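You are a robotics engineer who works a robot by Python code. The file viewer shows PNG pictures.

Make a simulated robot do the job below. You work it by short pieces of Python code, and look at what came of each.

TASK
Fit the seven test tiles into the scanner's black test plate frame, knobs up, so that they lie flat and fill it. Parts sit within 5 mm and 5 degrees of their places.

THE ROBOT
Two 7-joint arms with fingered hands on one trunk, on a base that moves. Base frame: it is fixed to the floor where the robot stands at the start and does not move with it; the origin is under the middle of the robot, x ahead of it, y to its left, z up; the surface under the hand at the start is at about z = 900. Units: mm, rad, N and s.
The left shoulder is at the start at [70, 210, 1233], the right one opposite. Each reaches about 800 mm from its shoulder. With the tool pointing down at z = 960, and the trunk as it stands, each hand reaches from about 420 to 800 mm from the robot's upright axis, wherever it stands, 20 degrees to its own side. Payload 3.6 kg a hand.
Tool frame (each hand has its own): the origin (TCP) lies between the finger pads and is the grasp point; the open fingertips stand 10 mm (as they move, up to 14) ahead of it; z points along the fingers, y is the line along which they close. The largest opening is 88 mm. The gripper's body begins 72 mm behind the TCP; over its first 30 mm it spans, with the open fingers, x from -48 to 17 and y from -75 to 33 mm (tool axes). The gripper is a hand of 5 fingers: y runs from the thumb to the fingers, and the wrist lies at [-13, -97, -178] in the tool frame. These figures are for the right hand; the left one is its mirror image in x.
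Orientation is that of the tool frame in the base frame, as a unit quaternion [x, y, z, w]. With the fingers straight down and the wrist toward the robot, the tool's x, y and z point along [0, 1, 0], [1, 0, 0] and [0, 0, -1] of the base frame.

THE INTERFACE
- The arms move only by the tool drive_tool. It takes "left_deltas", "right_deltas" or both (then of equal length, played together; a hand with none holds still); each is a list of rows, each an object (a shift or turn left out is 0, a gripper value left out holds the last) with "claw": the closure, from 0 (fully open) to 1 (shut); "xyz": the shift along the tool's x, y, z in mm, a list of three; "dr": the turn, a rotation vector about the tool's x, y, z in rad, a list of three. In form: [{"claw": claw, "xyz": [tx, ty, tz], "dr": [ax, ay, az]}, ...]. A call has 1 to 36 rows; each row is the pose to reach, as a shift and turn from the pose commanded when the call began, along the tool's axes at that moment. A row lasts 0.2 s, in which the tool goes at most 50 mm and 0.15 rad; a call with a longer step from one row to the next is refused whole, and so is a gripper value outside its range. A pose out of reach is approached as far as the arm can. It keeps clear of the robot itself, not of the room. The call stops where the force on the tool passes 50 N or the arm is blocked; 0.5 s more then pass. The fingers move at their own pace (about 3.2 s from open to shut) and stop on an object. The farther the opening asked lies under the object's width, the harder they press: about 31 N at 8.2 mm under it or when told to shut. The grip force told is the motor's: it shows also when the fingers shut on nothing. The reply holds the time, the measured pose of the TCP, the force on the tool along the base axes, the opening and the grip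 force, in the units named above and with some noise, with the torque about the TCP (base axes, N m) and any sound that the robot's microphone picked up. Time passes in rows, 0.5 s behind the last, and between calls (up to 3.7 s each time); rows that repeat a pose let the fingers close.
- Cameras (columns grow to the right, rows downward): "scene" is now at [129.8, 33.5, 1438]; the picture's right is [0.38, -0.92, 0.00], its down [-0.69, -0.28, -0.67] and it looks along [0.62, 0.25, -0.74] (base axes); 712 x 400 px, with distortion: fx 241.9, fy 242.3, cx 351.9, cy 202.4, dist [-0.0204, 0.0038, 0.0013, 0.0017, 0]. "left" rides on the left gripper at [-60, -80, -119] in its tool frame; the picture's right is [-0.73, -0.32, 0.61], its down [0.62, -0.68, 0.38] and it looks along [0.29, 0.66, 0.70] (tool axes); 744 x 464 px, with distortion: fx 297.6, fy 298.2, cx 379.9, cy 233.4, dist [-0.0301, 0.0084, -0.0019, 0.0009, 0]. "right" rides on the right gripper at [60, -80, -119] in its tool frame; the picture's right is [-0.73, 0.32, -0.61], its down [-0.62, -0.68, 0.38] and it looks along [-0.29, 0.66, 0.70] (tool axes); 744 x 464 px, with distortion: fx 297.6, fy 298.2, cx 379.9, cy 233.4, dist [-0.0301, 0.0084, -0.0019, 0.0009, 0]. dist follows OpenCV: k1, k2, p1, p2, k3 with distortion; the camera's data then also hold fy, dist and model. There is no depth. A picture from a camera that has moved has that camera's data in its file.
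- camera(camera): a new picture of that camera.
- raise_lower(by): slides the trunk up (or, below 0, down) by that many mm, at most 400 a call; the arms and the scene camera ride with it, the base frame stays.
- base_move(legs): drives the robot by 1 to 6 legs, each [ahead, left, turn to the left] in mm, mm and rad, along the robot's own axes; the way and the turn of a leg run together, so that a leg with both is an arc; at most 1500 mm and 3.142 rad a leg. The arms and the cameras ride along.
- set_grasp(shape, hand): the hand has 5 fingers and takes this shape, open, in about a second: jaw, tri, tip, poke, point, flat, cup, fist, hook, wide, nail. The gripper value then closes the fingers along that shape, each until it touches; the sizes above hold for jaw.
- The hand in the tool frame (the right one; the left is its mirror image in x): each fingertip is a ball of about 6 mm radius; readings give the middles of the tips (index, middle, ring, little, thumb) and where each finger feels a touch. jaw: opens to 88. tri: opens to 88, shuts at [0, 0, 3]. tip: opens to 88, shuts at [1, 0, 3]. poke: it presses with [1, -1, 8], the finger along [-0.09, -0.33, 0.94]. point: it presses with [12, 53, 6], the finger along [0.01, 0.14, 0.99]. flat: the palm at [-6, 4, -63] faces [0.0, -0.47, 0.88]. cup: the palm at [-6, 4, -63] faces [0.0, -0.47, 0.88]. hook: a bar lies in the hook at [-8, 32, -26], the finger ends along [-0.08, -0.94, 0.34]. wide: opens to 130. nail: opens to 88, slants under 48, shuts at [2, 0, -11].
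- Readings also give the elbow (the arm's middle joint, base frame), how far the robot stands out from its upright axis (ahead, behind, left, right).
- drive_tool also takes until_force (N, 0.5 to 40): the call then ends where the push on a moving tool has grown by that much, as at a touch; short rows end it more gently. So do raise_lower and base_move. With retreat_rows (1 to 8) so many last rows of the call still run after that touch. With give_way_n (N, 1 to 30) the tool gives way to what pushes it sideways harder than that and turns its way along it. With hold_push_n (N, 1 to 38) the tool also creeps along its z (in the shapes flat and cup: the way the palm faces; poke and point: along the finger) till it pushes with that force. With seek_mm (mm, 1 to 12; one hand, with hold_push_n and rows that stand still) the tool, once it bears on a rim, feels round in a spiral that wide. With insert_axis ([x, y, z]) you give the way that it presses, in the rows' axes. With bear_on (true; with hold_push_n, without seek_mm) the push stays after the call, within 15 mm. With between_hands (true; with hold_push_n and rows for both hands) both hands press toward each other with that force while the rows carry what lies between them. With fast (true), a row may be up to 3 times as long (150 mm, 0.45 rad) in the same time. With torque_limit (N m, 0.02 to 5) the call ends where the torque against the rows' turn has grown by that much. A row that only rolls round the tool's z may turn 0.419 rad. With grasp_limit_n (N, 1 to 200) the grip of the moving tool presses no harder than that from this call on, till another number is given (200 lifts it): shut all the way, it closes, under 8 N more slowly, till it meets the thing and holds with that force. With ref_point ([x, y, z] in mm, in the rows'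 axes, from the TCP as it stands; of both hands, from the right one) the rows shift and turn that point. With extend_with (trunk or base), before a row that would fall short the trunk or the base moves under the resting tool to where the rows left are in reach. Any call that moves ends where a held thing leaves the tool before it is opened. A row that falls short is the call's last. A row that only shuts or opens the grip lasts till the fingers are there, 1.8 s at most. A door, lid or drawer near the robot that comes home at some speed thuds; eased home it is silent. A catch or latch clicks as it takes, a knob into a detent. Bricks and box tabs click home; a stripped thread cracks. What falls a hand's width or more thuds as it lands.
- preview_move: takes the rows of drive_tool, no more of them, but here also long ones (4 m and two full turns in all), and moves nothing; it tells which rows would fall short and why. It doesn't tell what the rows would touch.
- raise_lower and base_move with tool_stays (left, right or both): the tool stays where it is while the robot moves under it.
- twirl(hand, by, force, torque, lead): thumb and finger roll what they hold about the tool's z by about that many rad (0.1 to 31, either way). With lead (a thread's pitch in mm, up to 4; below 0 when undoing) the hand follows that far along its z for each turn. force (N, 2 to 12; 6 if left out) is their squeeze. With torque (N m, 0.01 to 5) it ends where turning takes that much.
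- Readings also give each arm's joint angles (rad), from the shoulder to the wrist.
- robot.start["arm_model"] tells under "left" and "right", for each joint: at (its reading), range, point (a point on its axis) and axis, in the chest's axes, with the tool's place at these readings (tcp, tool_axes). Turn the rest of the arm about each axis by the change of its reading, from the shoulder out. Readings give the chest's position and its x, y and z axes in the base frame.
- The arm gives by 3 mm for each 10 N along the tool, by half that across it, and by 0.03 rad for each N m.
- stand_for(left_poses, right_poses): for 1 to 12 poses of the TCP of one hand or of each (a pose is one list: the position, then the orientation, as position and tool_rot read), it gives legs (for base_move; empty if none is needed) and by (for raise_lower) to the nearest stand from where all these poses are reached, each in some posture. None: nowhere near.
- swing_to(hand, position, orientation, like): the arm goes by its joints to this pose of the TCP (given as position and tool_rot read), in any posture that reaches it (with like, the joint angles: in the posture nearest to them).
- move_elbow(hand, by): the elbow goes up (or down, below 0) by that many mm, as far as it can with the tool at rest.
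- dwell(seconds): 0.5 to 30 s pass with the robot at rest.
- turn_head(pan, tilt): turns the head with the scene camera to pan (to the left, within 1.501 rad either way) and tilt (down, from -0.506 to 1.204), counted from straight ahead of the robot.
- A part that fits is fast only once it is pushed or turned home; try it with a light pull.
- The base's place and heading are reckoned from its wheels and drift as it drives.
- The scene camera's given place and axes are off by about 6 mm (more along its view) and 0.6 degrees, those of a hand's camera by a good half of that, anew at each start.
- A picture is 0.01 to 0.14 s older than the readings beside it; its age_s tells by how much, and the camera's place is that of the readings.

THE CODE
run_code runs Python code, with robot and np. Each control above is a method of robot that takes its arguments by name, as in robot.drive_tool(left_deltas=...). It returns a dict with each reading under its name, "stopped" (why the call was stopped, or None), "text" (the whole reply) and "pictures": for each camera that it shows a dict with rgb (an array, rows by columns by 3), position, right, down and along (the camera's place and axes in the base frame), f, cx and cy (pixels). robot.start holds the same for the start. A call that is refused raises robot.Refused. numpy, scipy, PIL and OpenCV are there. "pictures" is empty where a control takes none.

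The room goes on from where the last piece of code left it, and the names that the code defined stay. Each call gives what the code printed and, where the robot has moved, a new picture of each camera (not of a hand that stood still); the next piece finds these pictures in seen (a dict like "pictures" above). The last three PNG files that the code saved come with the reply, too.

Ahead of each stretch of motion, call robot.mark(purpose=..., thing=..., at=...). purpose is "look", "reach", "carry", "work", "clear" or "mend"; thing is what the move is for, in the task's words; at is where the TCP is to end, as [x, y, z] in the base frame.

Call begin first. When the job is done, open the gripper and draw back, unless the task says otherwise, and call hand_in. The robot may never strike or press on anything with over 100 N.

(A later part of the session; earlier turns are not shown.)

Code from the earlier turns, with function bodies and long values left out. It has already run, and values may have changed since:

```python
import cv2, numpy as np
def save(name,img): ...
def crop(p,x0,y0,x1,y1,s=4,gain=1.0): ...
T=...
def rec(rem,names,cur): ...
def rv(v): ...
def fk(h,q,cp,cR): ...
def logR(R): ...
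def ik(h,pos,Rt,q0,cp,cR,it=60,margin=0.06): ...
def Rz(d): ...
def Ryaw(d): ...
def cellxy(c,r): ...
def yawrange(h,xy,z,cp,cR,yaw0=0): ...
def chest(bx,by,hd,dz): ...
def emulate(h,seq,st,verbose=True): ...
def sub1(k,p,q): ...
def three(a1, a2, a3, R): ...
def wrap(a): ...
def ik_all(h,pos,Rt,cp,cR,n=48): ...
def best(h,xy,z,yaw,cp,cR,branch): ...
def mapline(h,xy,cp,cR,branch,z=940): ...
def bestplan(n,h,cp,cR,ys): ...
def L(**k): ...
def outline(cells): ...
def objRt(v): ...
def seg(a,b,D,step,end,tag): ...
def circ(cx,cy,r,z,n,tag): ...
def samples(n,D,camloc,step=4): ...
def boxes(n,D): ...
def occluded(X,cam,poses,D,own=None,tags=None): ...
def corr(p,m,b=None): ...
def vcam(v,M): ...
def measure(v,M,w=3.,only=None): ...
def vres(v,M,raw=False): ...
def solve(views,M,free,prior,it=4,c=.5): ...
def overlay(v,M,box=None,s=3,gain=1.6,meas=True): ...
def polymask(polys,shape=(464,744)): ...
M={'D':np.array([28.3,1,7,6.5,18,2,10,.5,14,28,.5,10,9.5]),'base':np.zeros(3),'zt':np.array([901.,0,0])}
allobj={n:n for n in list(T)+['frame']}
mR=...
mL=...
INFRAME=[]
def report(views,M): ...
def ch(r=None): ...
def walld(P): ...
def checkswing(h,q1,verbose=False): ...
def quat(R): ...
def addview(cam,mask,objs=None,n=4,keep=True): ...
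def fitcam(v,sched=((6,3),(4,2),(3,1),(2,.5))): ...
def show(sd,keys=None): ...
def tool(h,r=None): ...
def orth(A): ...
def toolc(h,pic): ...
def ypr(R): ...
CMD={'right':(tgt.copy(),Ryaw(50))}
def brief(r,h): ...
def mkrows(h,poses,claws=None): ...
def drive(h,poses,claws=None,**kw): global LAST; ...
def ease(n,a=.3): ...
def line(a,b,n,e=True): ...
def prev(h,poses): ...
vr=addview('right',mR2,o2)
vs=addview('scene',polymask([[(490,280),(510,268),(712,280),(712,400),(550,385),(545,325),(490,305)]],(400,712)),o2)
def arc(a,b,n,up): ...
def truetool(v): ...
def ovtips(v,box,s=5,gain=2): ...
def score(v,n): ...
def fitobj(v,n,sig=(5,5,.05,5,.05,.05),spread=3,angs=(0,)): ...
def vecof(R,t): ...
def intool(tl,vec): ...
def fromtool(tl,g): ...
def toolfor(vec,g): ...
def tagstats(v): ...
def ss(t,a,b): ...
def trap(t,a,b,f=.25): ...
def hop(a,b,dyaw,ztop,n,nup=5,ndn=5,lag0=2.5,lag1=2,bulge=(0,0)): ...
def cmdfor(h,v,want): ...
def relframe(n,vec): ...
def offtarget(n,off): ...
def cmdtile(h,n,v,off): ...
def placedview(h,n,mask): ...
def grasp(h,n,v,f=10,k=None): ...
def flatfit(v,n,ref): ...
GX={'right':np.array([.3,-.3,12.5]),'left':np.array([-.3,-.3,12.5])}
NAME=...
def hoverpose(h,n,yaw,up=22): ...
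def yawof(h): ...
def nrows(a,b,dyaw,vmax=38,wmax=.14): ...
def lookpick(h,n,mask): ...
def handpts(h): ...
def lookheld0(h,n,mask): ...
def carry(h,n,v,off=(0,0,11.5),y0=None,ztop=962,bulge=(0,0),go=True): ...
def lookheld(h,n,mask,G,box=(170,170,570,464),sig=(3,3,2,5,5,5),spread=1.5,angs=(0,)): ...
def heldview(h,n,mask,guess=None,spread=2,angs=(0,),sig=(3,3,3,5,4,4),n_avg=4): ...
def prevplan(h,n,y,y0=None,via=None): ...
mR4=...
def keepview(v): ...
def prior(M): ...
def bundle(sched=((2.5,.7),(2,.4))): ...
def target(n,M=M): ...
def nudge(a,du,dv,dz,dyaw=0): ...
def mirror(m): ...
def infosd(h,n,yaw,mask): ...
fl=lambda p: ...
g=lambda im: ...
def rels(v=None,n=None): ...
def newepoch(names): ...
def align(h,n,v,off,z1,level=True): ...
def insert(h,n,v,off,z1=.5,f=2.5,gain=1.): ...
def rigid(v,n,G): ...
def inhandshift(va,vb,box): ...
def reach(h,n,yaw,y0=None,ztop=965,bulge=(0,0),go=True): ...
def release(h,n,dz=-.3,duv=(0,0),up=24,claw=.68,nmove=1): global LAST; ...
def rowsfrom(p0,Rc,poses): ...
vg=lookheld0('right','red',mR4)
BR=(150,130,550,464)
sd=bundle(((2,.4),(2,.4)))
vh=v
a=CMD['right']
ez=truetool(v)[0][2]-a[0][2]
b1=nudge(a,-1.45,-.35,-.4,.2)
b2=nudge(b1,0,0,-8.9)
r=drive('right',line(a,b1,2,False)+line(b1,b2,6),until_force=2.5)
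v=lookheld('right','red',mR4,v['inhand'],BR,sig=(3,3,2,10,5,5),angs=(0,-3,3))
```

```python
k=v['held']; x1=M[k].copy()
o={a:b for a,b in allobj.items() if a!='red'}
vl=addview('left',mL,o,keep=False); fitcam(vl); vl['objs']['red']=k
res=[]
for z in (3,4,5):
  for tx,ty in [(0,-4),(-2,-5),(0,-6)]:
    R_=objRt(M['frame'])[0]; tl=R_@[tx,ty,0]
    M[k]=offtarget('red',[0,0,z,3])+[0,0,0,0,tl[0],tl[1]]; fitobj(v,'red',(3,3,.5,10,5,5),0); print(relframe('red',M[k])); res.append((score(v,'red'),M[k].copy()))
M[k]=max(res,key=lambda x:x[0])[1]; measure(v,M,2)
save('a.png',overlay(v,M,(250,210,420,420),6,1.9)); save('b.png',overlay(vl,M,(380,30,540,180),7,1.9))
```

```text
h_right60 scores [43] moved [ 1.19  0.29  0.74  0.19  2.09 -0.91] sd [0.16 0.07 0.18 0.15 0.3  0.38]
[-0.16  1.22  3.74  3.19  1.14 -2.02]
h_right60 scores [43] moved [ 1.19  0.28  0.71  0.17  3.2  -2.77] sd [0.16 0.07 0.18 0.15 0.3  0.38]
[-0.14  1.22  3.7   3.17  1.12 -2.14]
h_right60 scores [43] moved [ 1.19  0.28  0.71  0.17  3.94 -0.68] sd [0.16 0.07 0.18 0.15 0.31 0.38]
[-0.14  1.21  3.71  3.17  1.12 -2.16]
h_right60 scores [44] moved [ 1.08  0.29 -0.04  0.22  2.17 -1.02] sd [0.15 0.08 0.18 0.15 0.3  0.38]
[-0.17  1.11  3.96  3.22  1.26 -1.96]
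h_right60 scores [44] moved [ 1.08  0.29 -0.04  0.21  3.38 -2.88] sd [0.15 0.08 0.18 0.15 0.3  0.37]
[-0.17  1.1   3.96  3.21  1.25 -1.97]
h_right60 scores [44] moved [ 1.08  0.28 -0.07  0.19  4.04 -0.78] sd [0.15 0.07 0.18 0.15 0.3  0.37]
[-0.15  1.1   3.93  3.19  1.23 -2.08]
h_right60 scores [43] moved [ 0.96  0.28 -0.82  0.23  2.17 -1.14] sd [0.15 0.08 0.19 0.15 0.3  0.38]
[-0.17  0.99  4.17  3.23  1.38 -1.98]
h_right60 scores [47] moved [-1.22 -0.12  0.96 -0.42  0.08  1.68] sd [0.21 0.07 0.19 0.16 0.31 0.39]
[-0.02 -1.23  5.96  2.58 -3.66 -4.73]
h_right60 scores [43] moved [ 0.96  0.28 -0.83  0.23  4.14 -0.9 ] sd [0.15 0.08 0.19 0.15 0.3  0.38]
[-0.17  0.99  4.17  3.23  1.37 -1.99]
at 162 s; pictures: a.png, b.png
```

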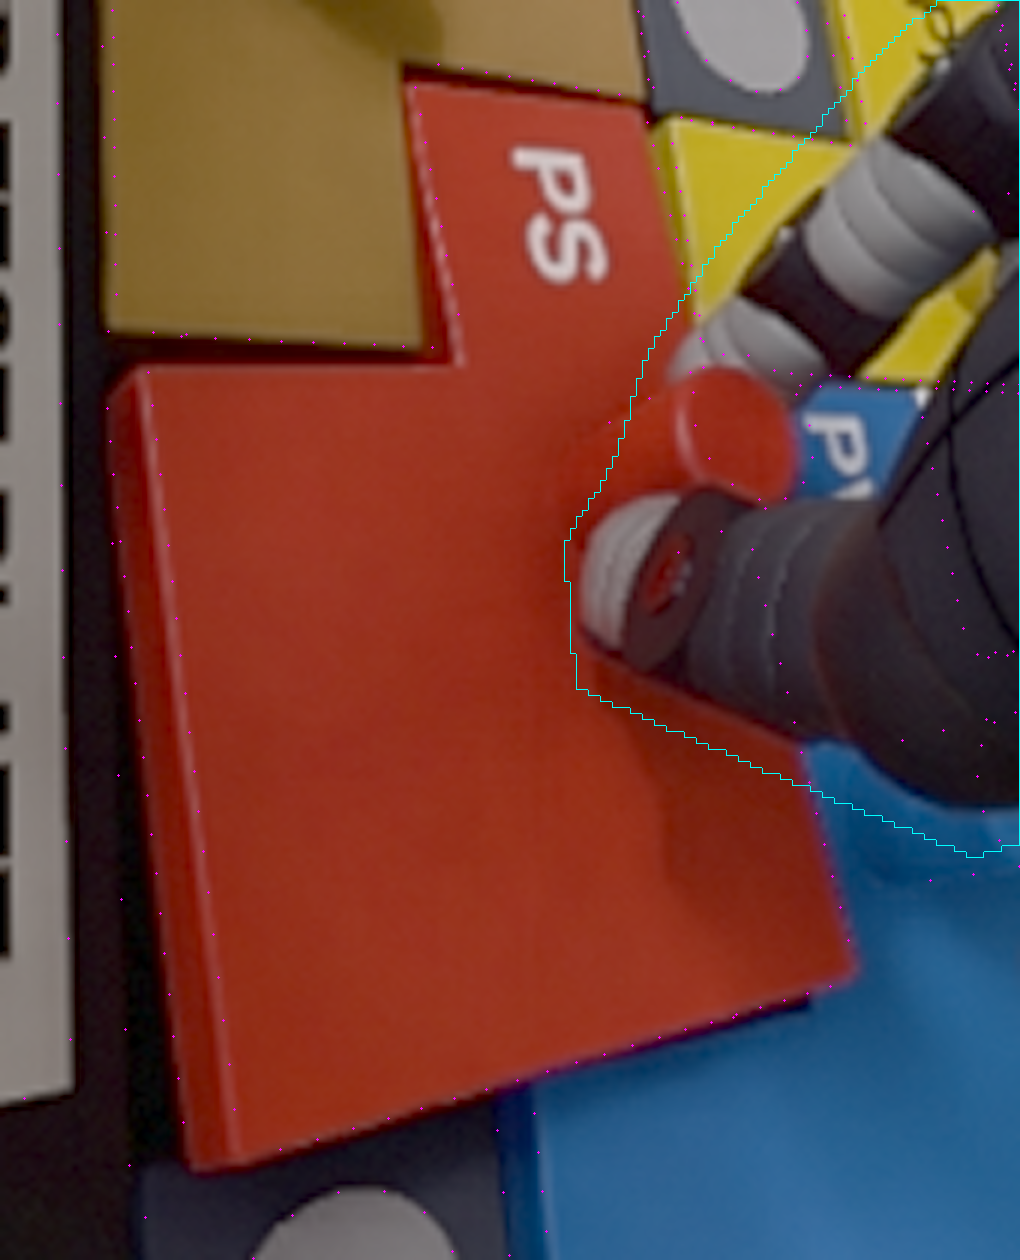

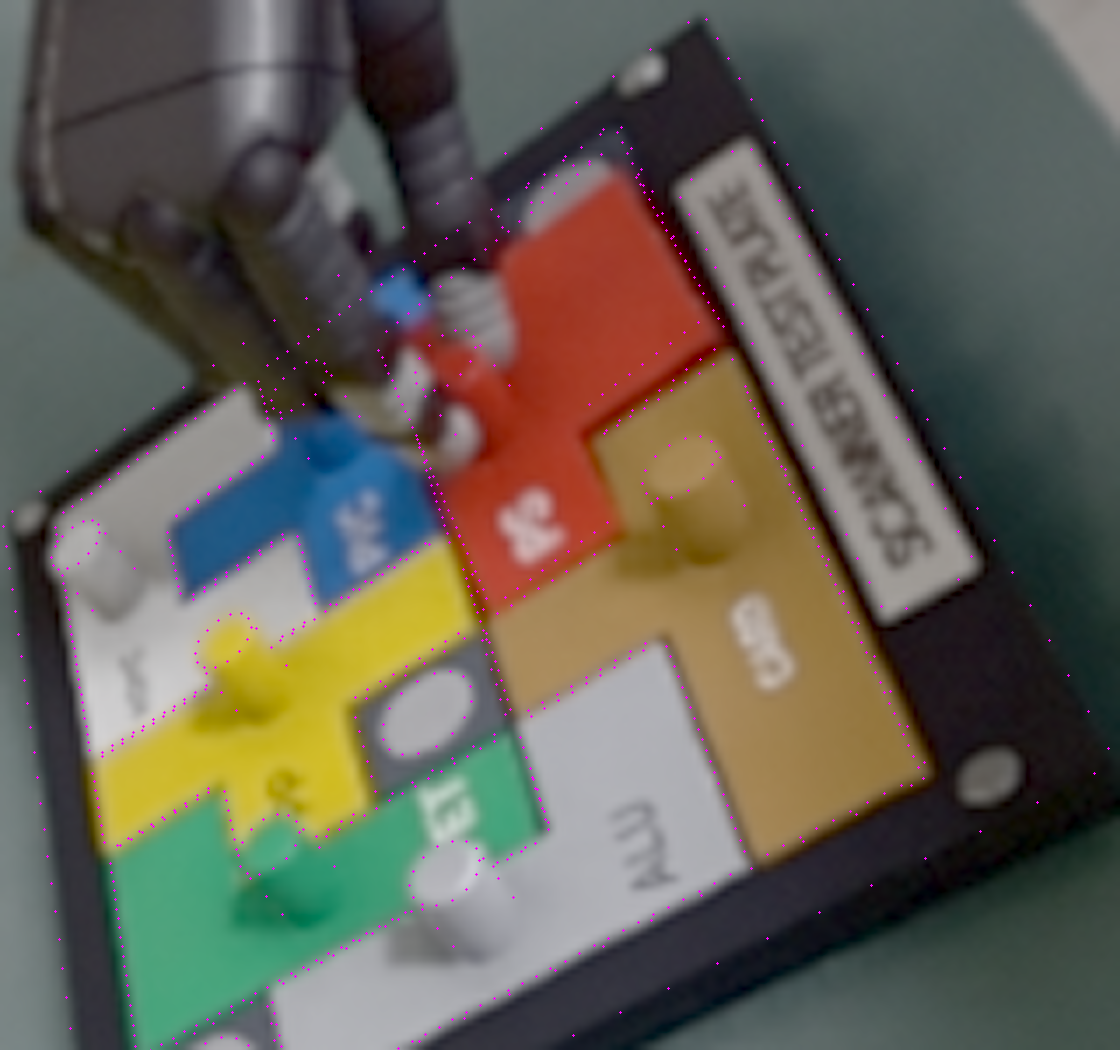

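```python
a=CMD['right']; b1=nudge(a,0,-.2,.3,-3.3); b2=nudge(b1,.5,0,-2.9)
r=drive('right',line(a,b1,3,False)+line(b1,b2,3,False),until_force=3)
G2=(vh['inhand'][0]@Rz(2),vh['inhand'][1])
v=lookheld('right','red',mR4,G2,BR,sig=(3,3,.5,10,3,3),angs=(0,-2,2)); rigid(v,'red',vh['inhand'])
if r['stopped']: CMD['right']=(np.r_[CMD['right'][0][:2],truetool(v)[0][2]-ez],CMD['right'][1])
```

```text
t=164.0 stopped=None pos=[530.0, 247.3, 928.6] F=[0.2, 0.9, 0.1] Tq=[-0.03, 0.01, -0.01] w=3.3 gf=4.4
  q=[1.557, 0.702, -2.007, 2.217, 0.688, -0.763, 0.993] tips=[[-0.4, 9.5, 3.3], [-7.4, -2.2, -47.5], [-21.3, -4.1, -53.1], [-31.1, -5.2, -58.5], [0.0, -10.3, 2.9]]
  right_touch: [[1.1, 6.9, 4.0], None, None, None, [1.0, -7.7, 2.9]]
  right joints allow a turn about the tool's z of: [0.698, -0.349]
right62 495 med 0.17 inl 0.83 [ 0.17 -0.7   0.95  0.03 -0.05  0.04]
h_right62 scores [50, 50, 50, 50, 50, 50, 50, 50, 50, 50, 50, 48, 43, 43, 42, 42, 42, 41, 41, 41, 40, 35, 32, 32, 32, 31, 28] moved [ 0.76 -0.5   0.27  2.33  0.17  0.22] sd [0.14 0.06 0.16 0.14 0.25 0.35]
knob base in tool [ 1.04 -0.9  13.36] axis [-0.26  1.39] relyaw 39.74
tool [530.55 247.45 929.17] [57.95  0.87 -1.2 ] cmd [530.02 247.89 928.79] [58.06  1.05 -1.16] err(frame) [0.49 0.48 0.38]
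rel [-0.13  1.57  0.53  1.12  0.21 -0.19]
rigid rel [-0.72  0.88  0.26 -3.22  0.41 -0.38]
at 164 s; pictures: scene, right, a.png
```

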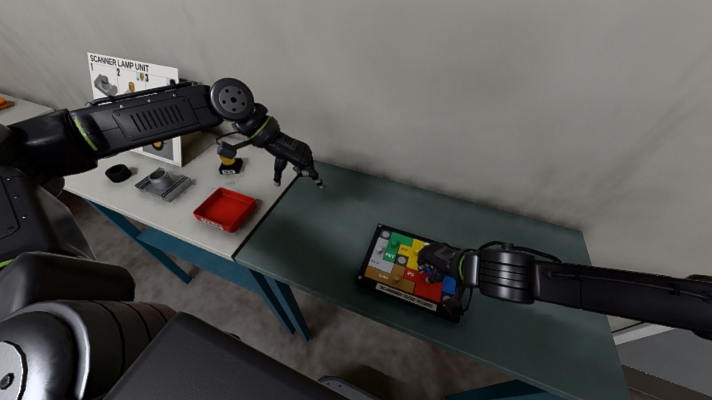

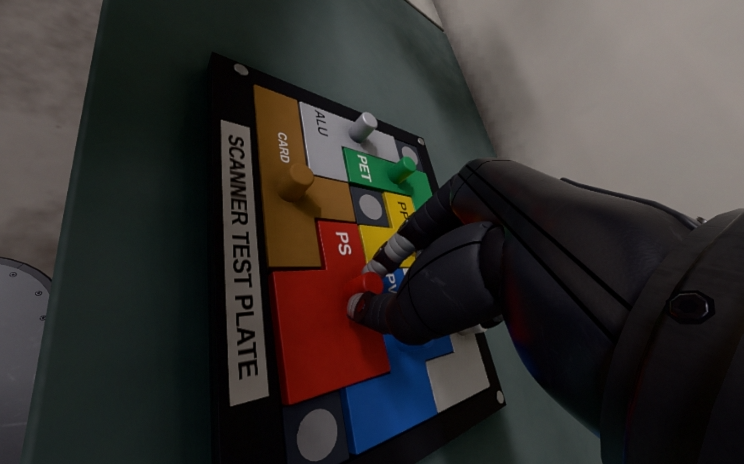

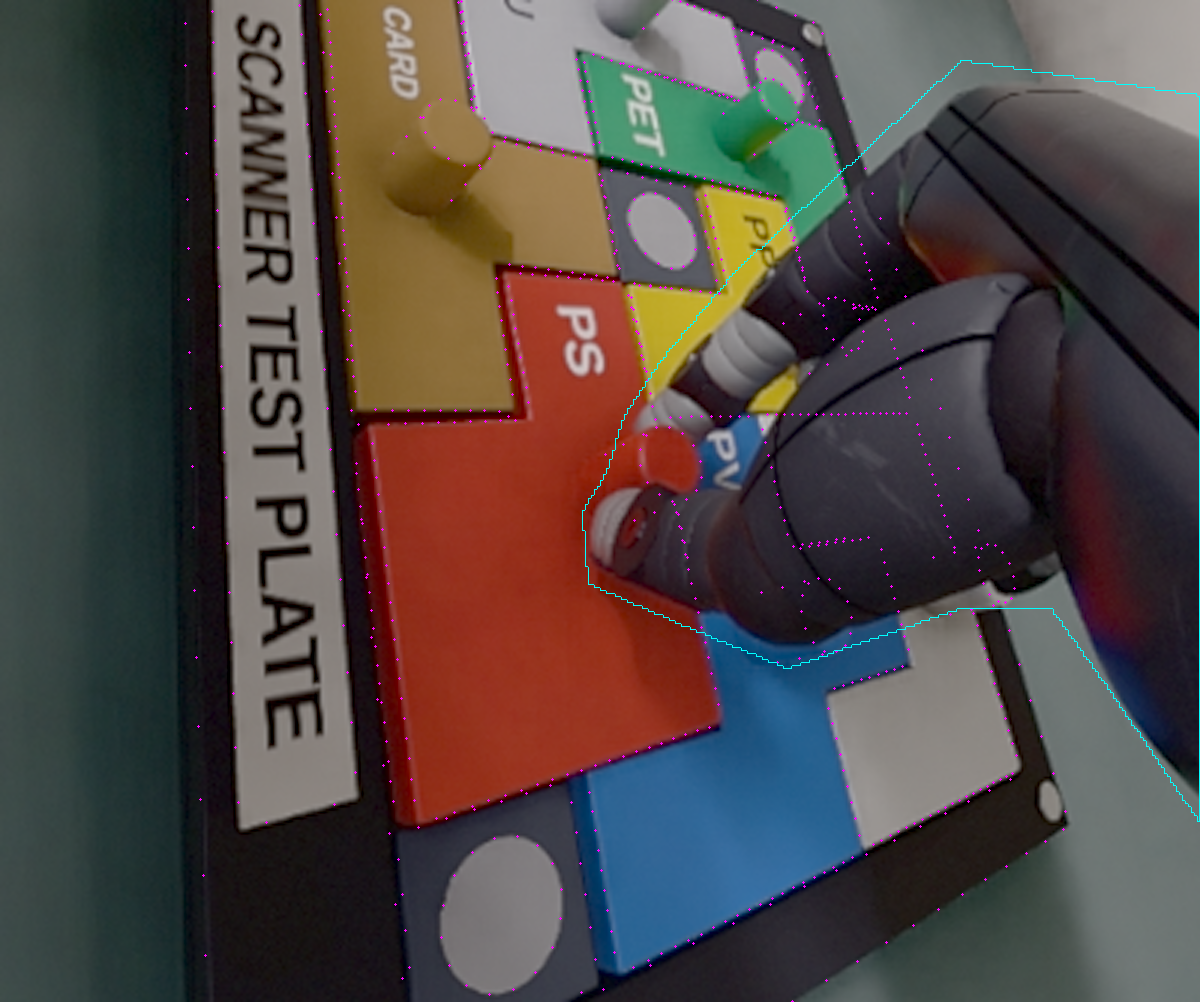

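```python
M['red_in']=M[v['held']].copy()
a=nudge(CMD['right'],0,-.8,-.5); b=(np.array([505,110,1050.]),Ryaw(50)); n=12
path=[a,a]; cl=[None,.68]; w=logR(b[1]@a[1].T)
for i in range(1,n+1):
    s=trap(i,3,n); p=a[0]+(b[0]-a[0])*s; p[2]=a[0][2]+(b[0][2]-a[0][2])*ss(i,0,n-1); path.append((p,rv(w*s)@a[1])); cl.append(.68 if i<4 else 0.)
pr=prev('right',path); assert 'every row is in reach' in pr
rows=mkrows('right',path)
for w_,c in zip(rows,cl):
    if c is not None: w_['claw']=c
robot.mark(purpose='clear',thing=NAME['red'],at=b[0].tolist())
r=robot.drive_tool(right_deltas=rows); LAST=r; CMD['right']=b; brief(r,'right')
allobj['red']='red_in'; M['red_in']=offtarget('red',[-.2,1,0,.5]); INFRAME.append('red_in')
vr=addview('right',mR,n=6,keep=False); fitcam(vr); vl=addview('left',mL,n=6,keep=False); fitcam(vl); vs=addview('scene',None,n=6,keep=False); fitcam(vs)
fin={n:n+'_fin' for n in T}; x0={n:M[allobj[n]].copy() for n in T}
for n in T:
    M[fin[n]]=x0[n].copy()
    for w_ in (vr,vl,vs): w_['objs'][n]=fin[n]
for w,c in [(2.5,.7),(2,.4),(2,.4)]:
    for w_ in (vr,vl,vs): measure(w_,M,w)
    sd=solve([vr,vl,vs],M,list(fin.values()),lambda M:np.concatenate([(M[fin[n]]-x0[n])/5 for n in T]),3,c)
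report([vr,vl,vs],M)
for n in T: print(n,relframe(n,M[fin[n]]),sd[fin[n]])
save('a.png',crop(vr['pic'],130,60,430,300,5,1.7)); save('b.png',crop(vl['pic'],370,20,550,230,6,1.6))
```

```text
right hand would fall short: row 14 (row 14: joint 4 at its end (1 is at the shoulder); short by 5.0 mm and 0.0 rad; the last pose is in reach with the trunk moved by -50.0 mm; with extend_with the robot looks for a place from which the rows are in reach)
Traceback (most recent call last):
  File "code84", line 7, in <module>
    pr=prev('right',path); assert 'every row is in reach' in pr
                                  ^^^^^^^^^^^^^^^^^^^^^^^^^^^^^
AssertionError
at 164 s; pictures: scene
```

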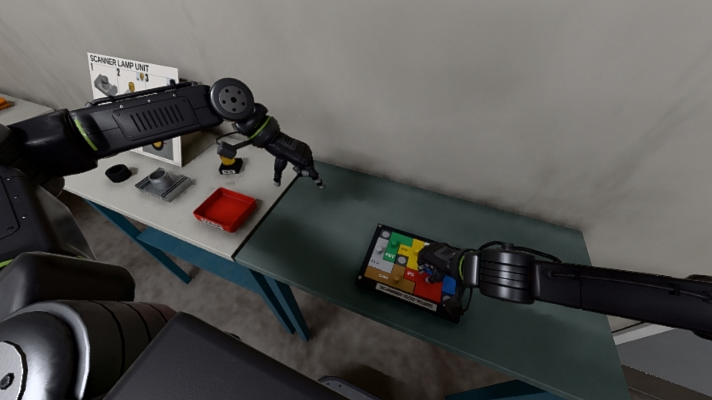

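```python
a=nudge(CMD['right'],0,-.8,-.5); b=(np.array([555,110,1050.]),Ryaw(60)); n=12
path=[a,a]; cl=[None,.68]; w=logR(b[1]@a[1].T)
for i in range(1,n+1):
    s=trap(i,3,n); p=a[0]+(b[0]-a[0])*s; p[2]=a[0][2]+(b[0][2]-a[0][2])*ss(i,0,n-1); path.append((p,rv(w*s)@a[1])); cl.append(.68 if i<4 else 0.)
pr=prev('right',path); assert 'every row is in reach' in pr
rows=mkrows('right',path)
for w_,c in zip(rows,cl):
    if c is not None: w_['claw']=c
robot.mark(purpose='clear',thing=NAME['red'],at=b[0].tolist())
r=robot.drive_tool(right_deltas=rows); LAST=r; CMD['right']=b; brief(r,'right')
allobj['red']='red_in'; M['red_in']=offtarget('red',[-.2,1,0,.5]); INFRAME.append('red_in')
vr=addview('right',mR,n=6,keep=False); fitcam(vr); vl=addview('left',mL,n=6,keep=False); fitcam(vl); vs=addview('scene',None,n=6,keep=False); fitcam(vs)
fin={n:n+'_fin' for n in T}; x0={n:M[allobj[n]].copy() for n in T}
for n in T:
    M[fin[n]]=x0[n].copy()
    for w_ in (vr,vl,vs): w_['objs'][n]=fin[n]
for w,c in [(2.5,.7),(2,.4),(2,.4)]:
    for w_ in (vr,vl,vs): measure(w_,M,w)
    sd=solve([vr,vl,vs],M,list(fin.values()),lambda M:np.concatenate([(M[fin[n]]-x0[n])/5 for n in T]),3,c)
report([vr,vl,vs],M)
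for n in T: print(n,relframe(n,M[fin[n]]),sd[fin[n]])
save('a.png',crop(vr['pic'],130,60,430,300,5,1.7)); save('b.png',crop(vl['pic'],370,20,550,230,6,1.6))
```

```text
every row is in reach
t=168.3 stopped=None pos=[554.8, 110.5, 1050.3] F=[0.6, -0.2, -0.4] Tq=[-0.02, 0.01, 0.0] w=79.7 gf=0.1
  q=[2.004, 1.21, -2.051, 2.285, 1.56, -0.773, 0.124] tips=[[0.4, 47.4, 3.1], [-6.9, -3.1, -39.8], [-21.4, -5.9, -45.6], [-31.0, -7.1, -52.5], [0.3, -50.1, 0.4]]
  right joints allow a turn about the tool's z of: [2.793, -1.92]
right63 785 med 0.16 inl 0.84 [-1.34  0.41  0.12  0.18  0.25 -0.  ]
left64 762 med 0.25 inl 0.81 [-1.91 -0.06  1.07 -0.03  0.25  0.01]
scene65 881 med 0.22 inl 0.84 [ 1.75  0.41  0.8  -0.02 -0.15 -0.01]
yellow [-0.44  0.75 -0.06  0.01  0.16 -0.48] [0.16 0.14 0.13 0.27 0.42 0.27]
green [-1.25  0.5   0.29 -1.09 -0.07 -0.36] [0.17 0.16 0.15 0.28 0.46 0.28]
white [-0.47  0.91 -0.19 -0.09  0.04 -0.24] [0.15 0.14 0.18 0.25 0.23 0.41]
blue [-0.49  1.05  0.69  0.91 -0.34  1.42] [0.12 0.13 0.17 0.2  0.31 0.36]
tan [-1.78 -0.38  0.13 -1.52 -0.49 -1.02] [0.11 0.22 0.18 0.21 0.3  0.49]
alu [-0.74 -0.53 -0.03  0.13  0.2   0.12] [0.13 0.14 0.12 0.27 0.48 0.28]
red [-1.01  1.62  0.98  0.69 -0.24  0.38] [0.1  0.19 0.19 0.22 0.38 0.55]
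code1:13: RuntimeWarning: invalid value encountered in power
  return np.clip(255*(im/255.)**(1/gain),0,255).astype(np.uint8)
code1:13: RuntimeWarning: invalid value encountered in cast
  return np.clip(255*(im/255.)**(1/gain),0,255).astype(np.uint8)
at 177 s; pictures: scene, right, a.png, b.png
```

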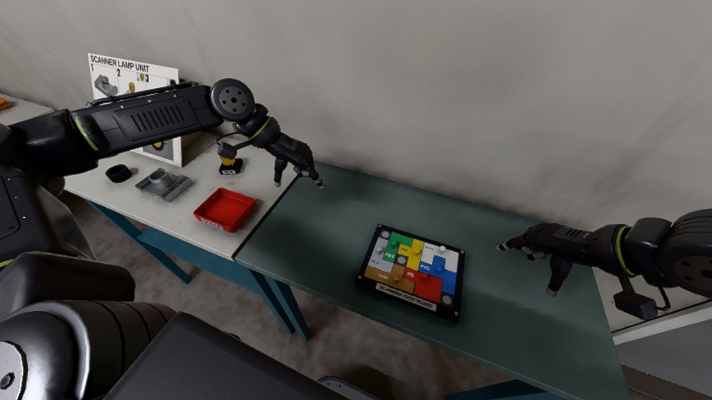

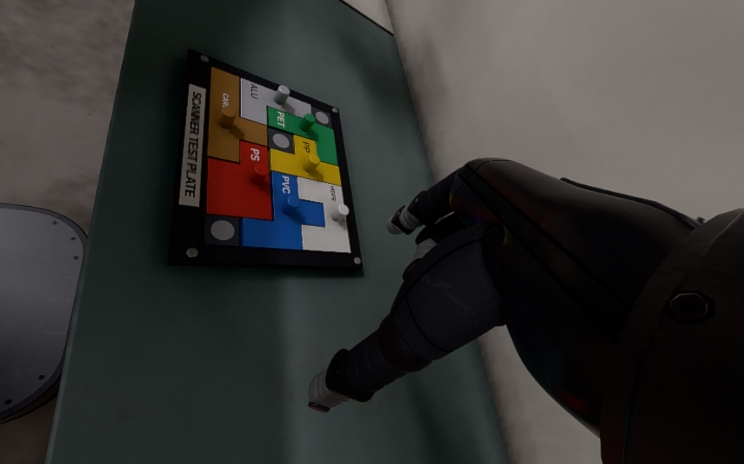

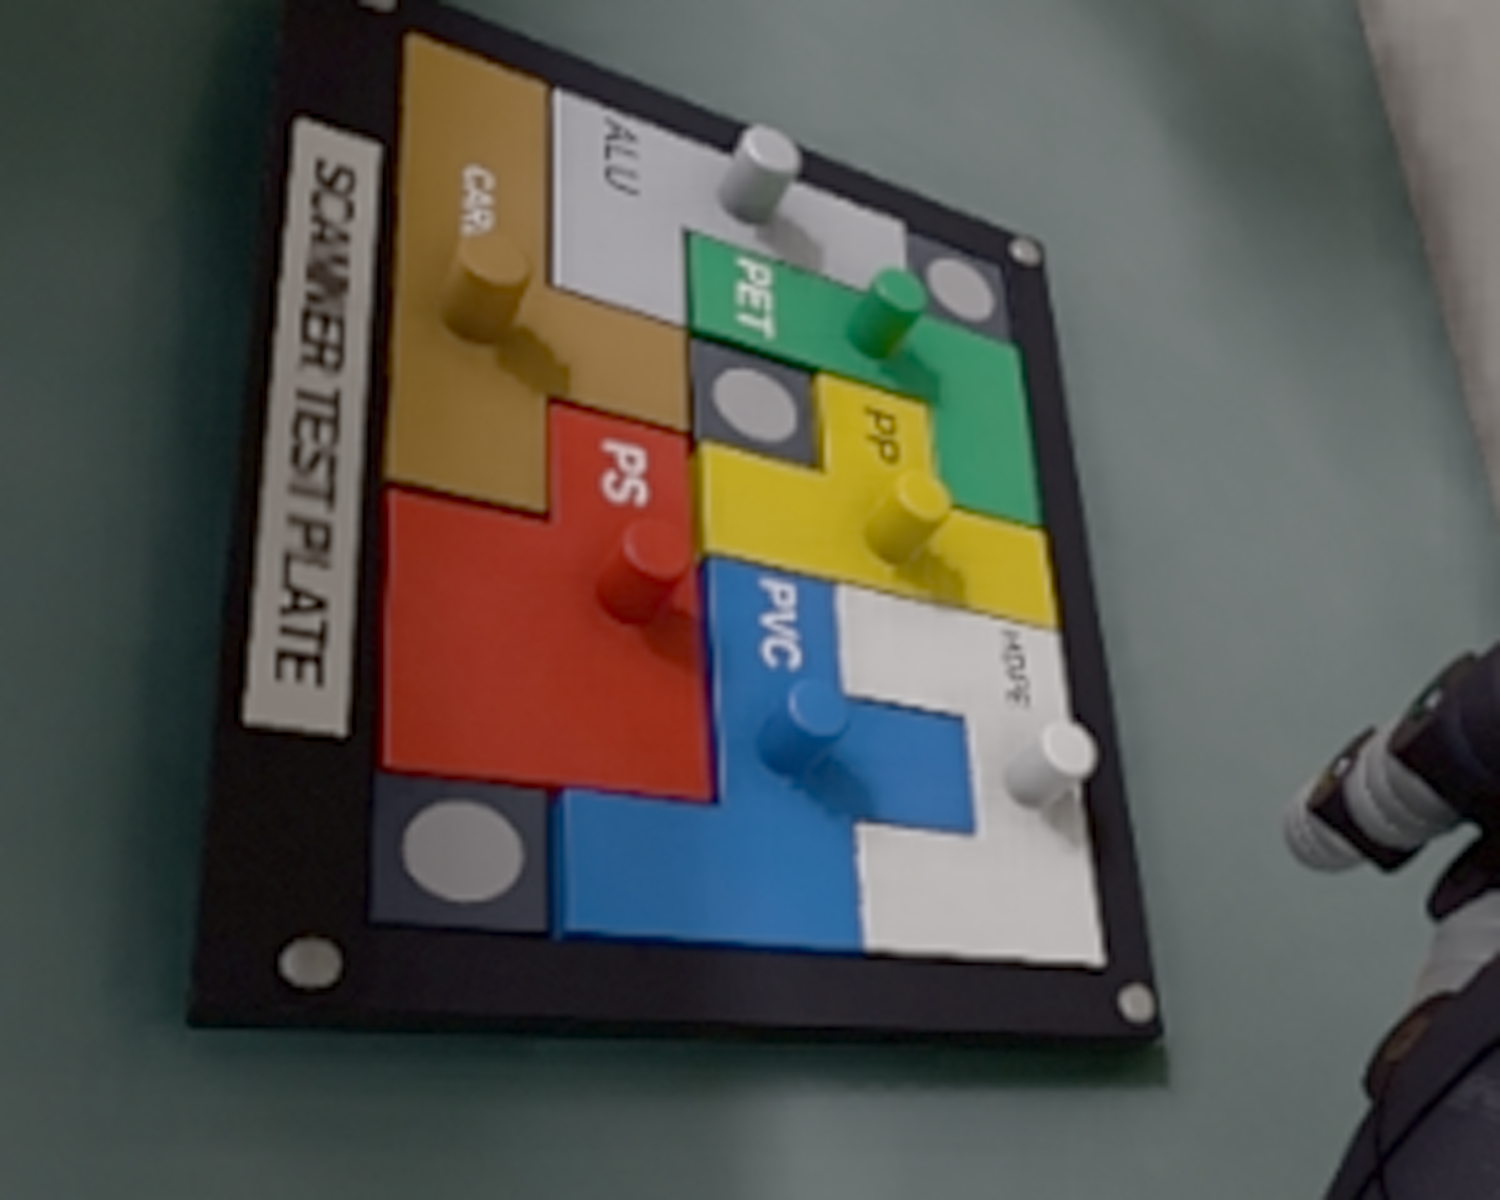

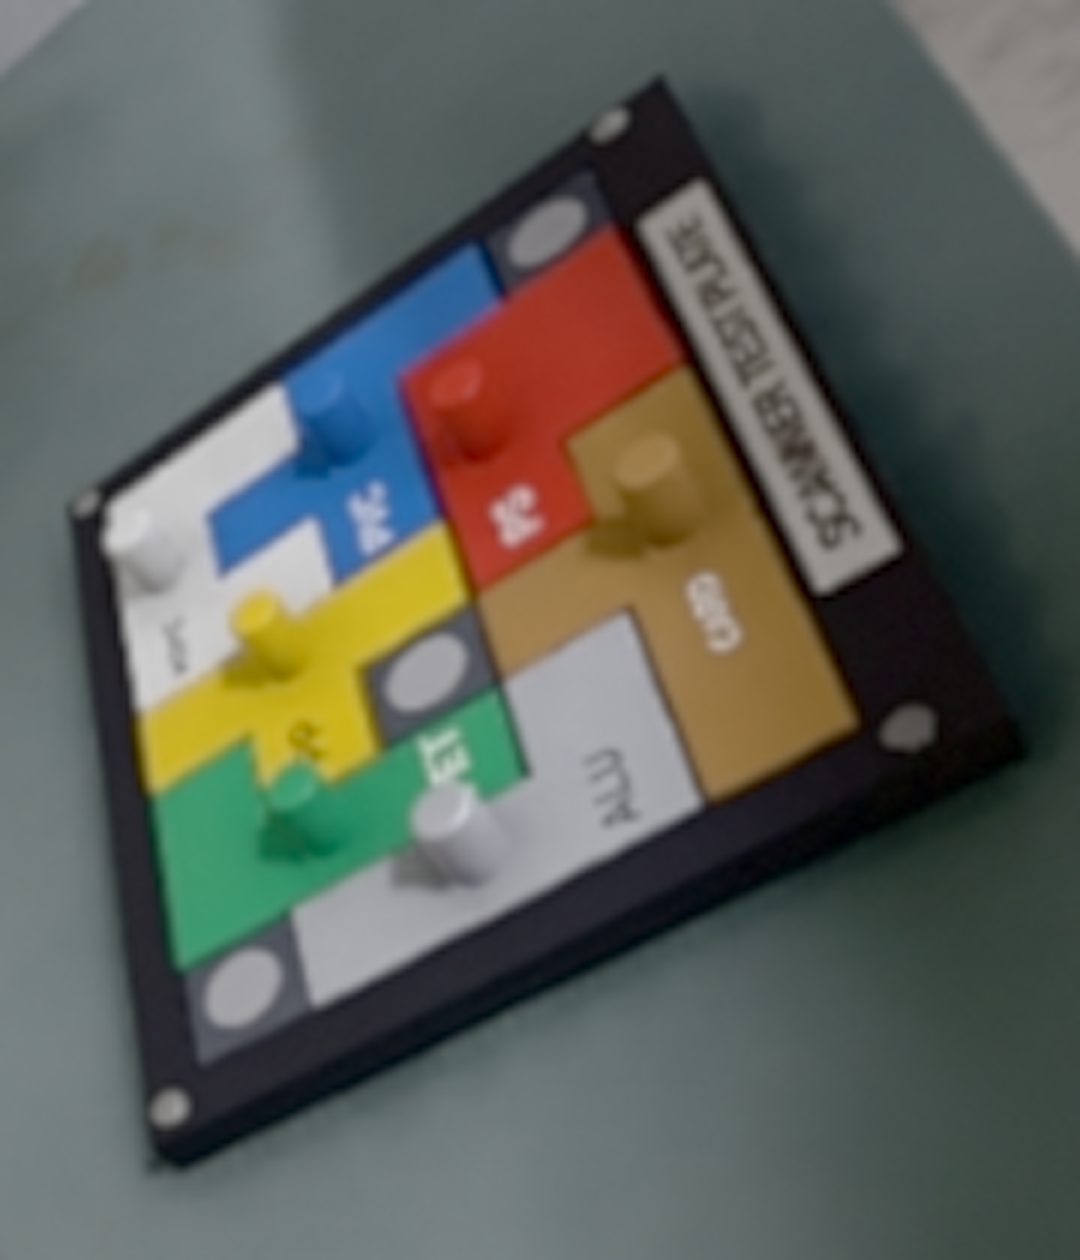

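Request:
hand_in()

```text
Handed in.
```

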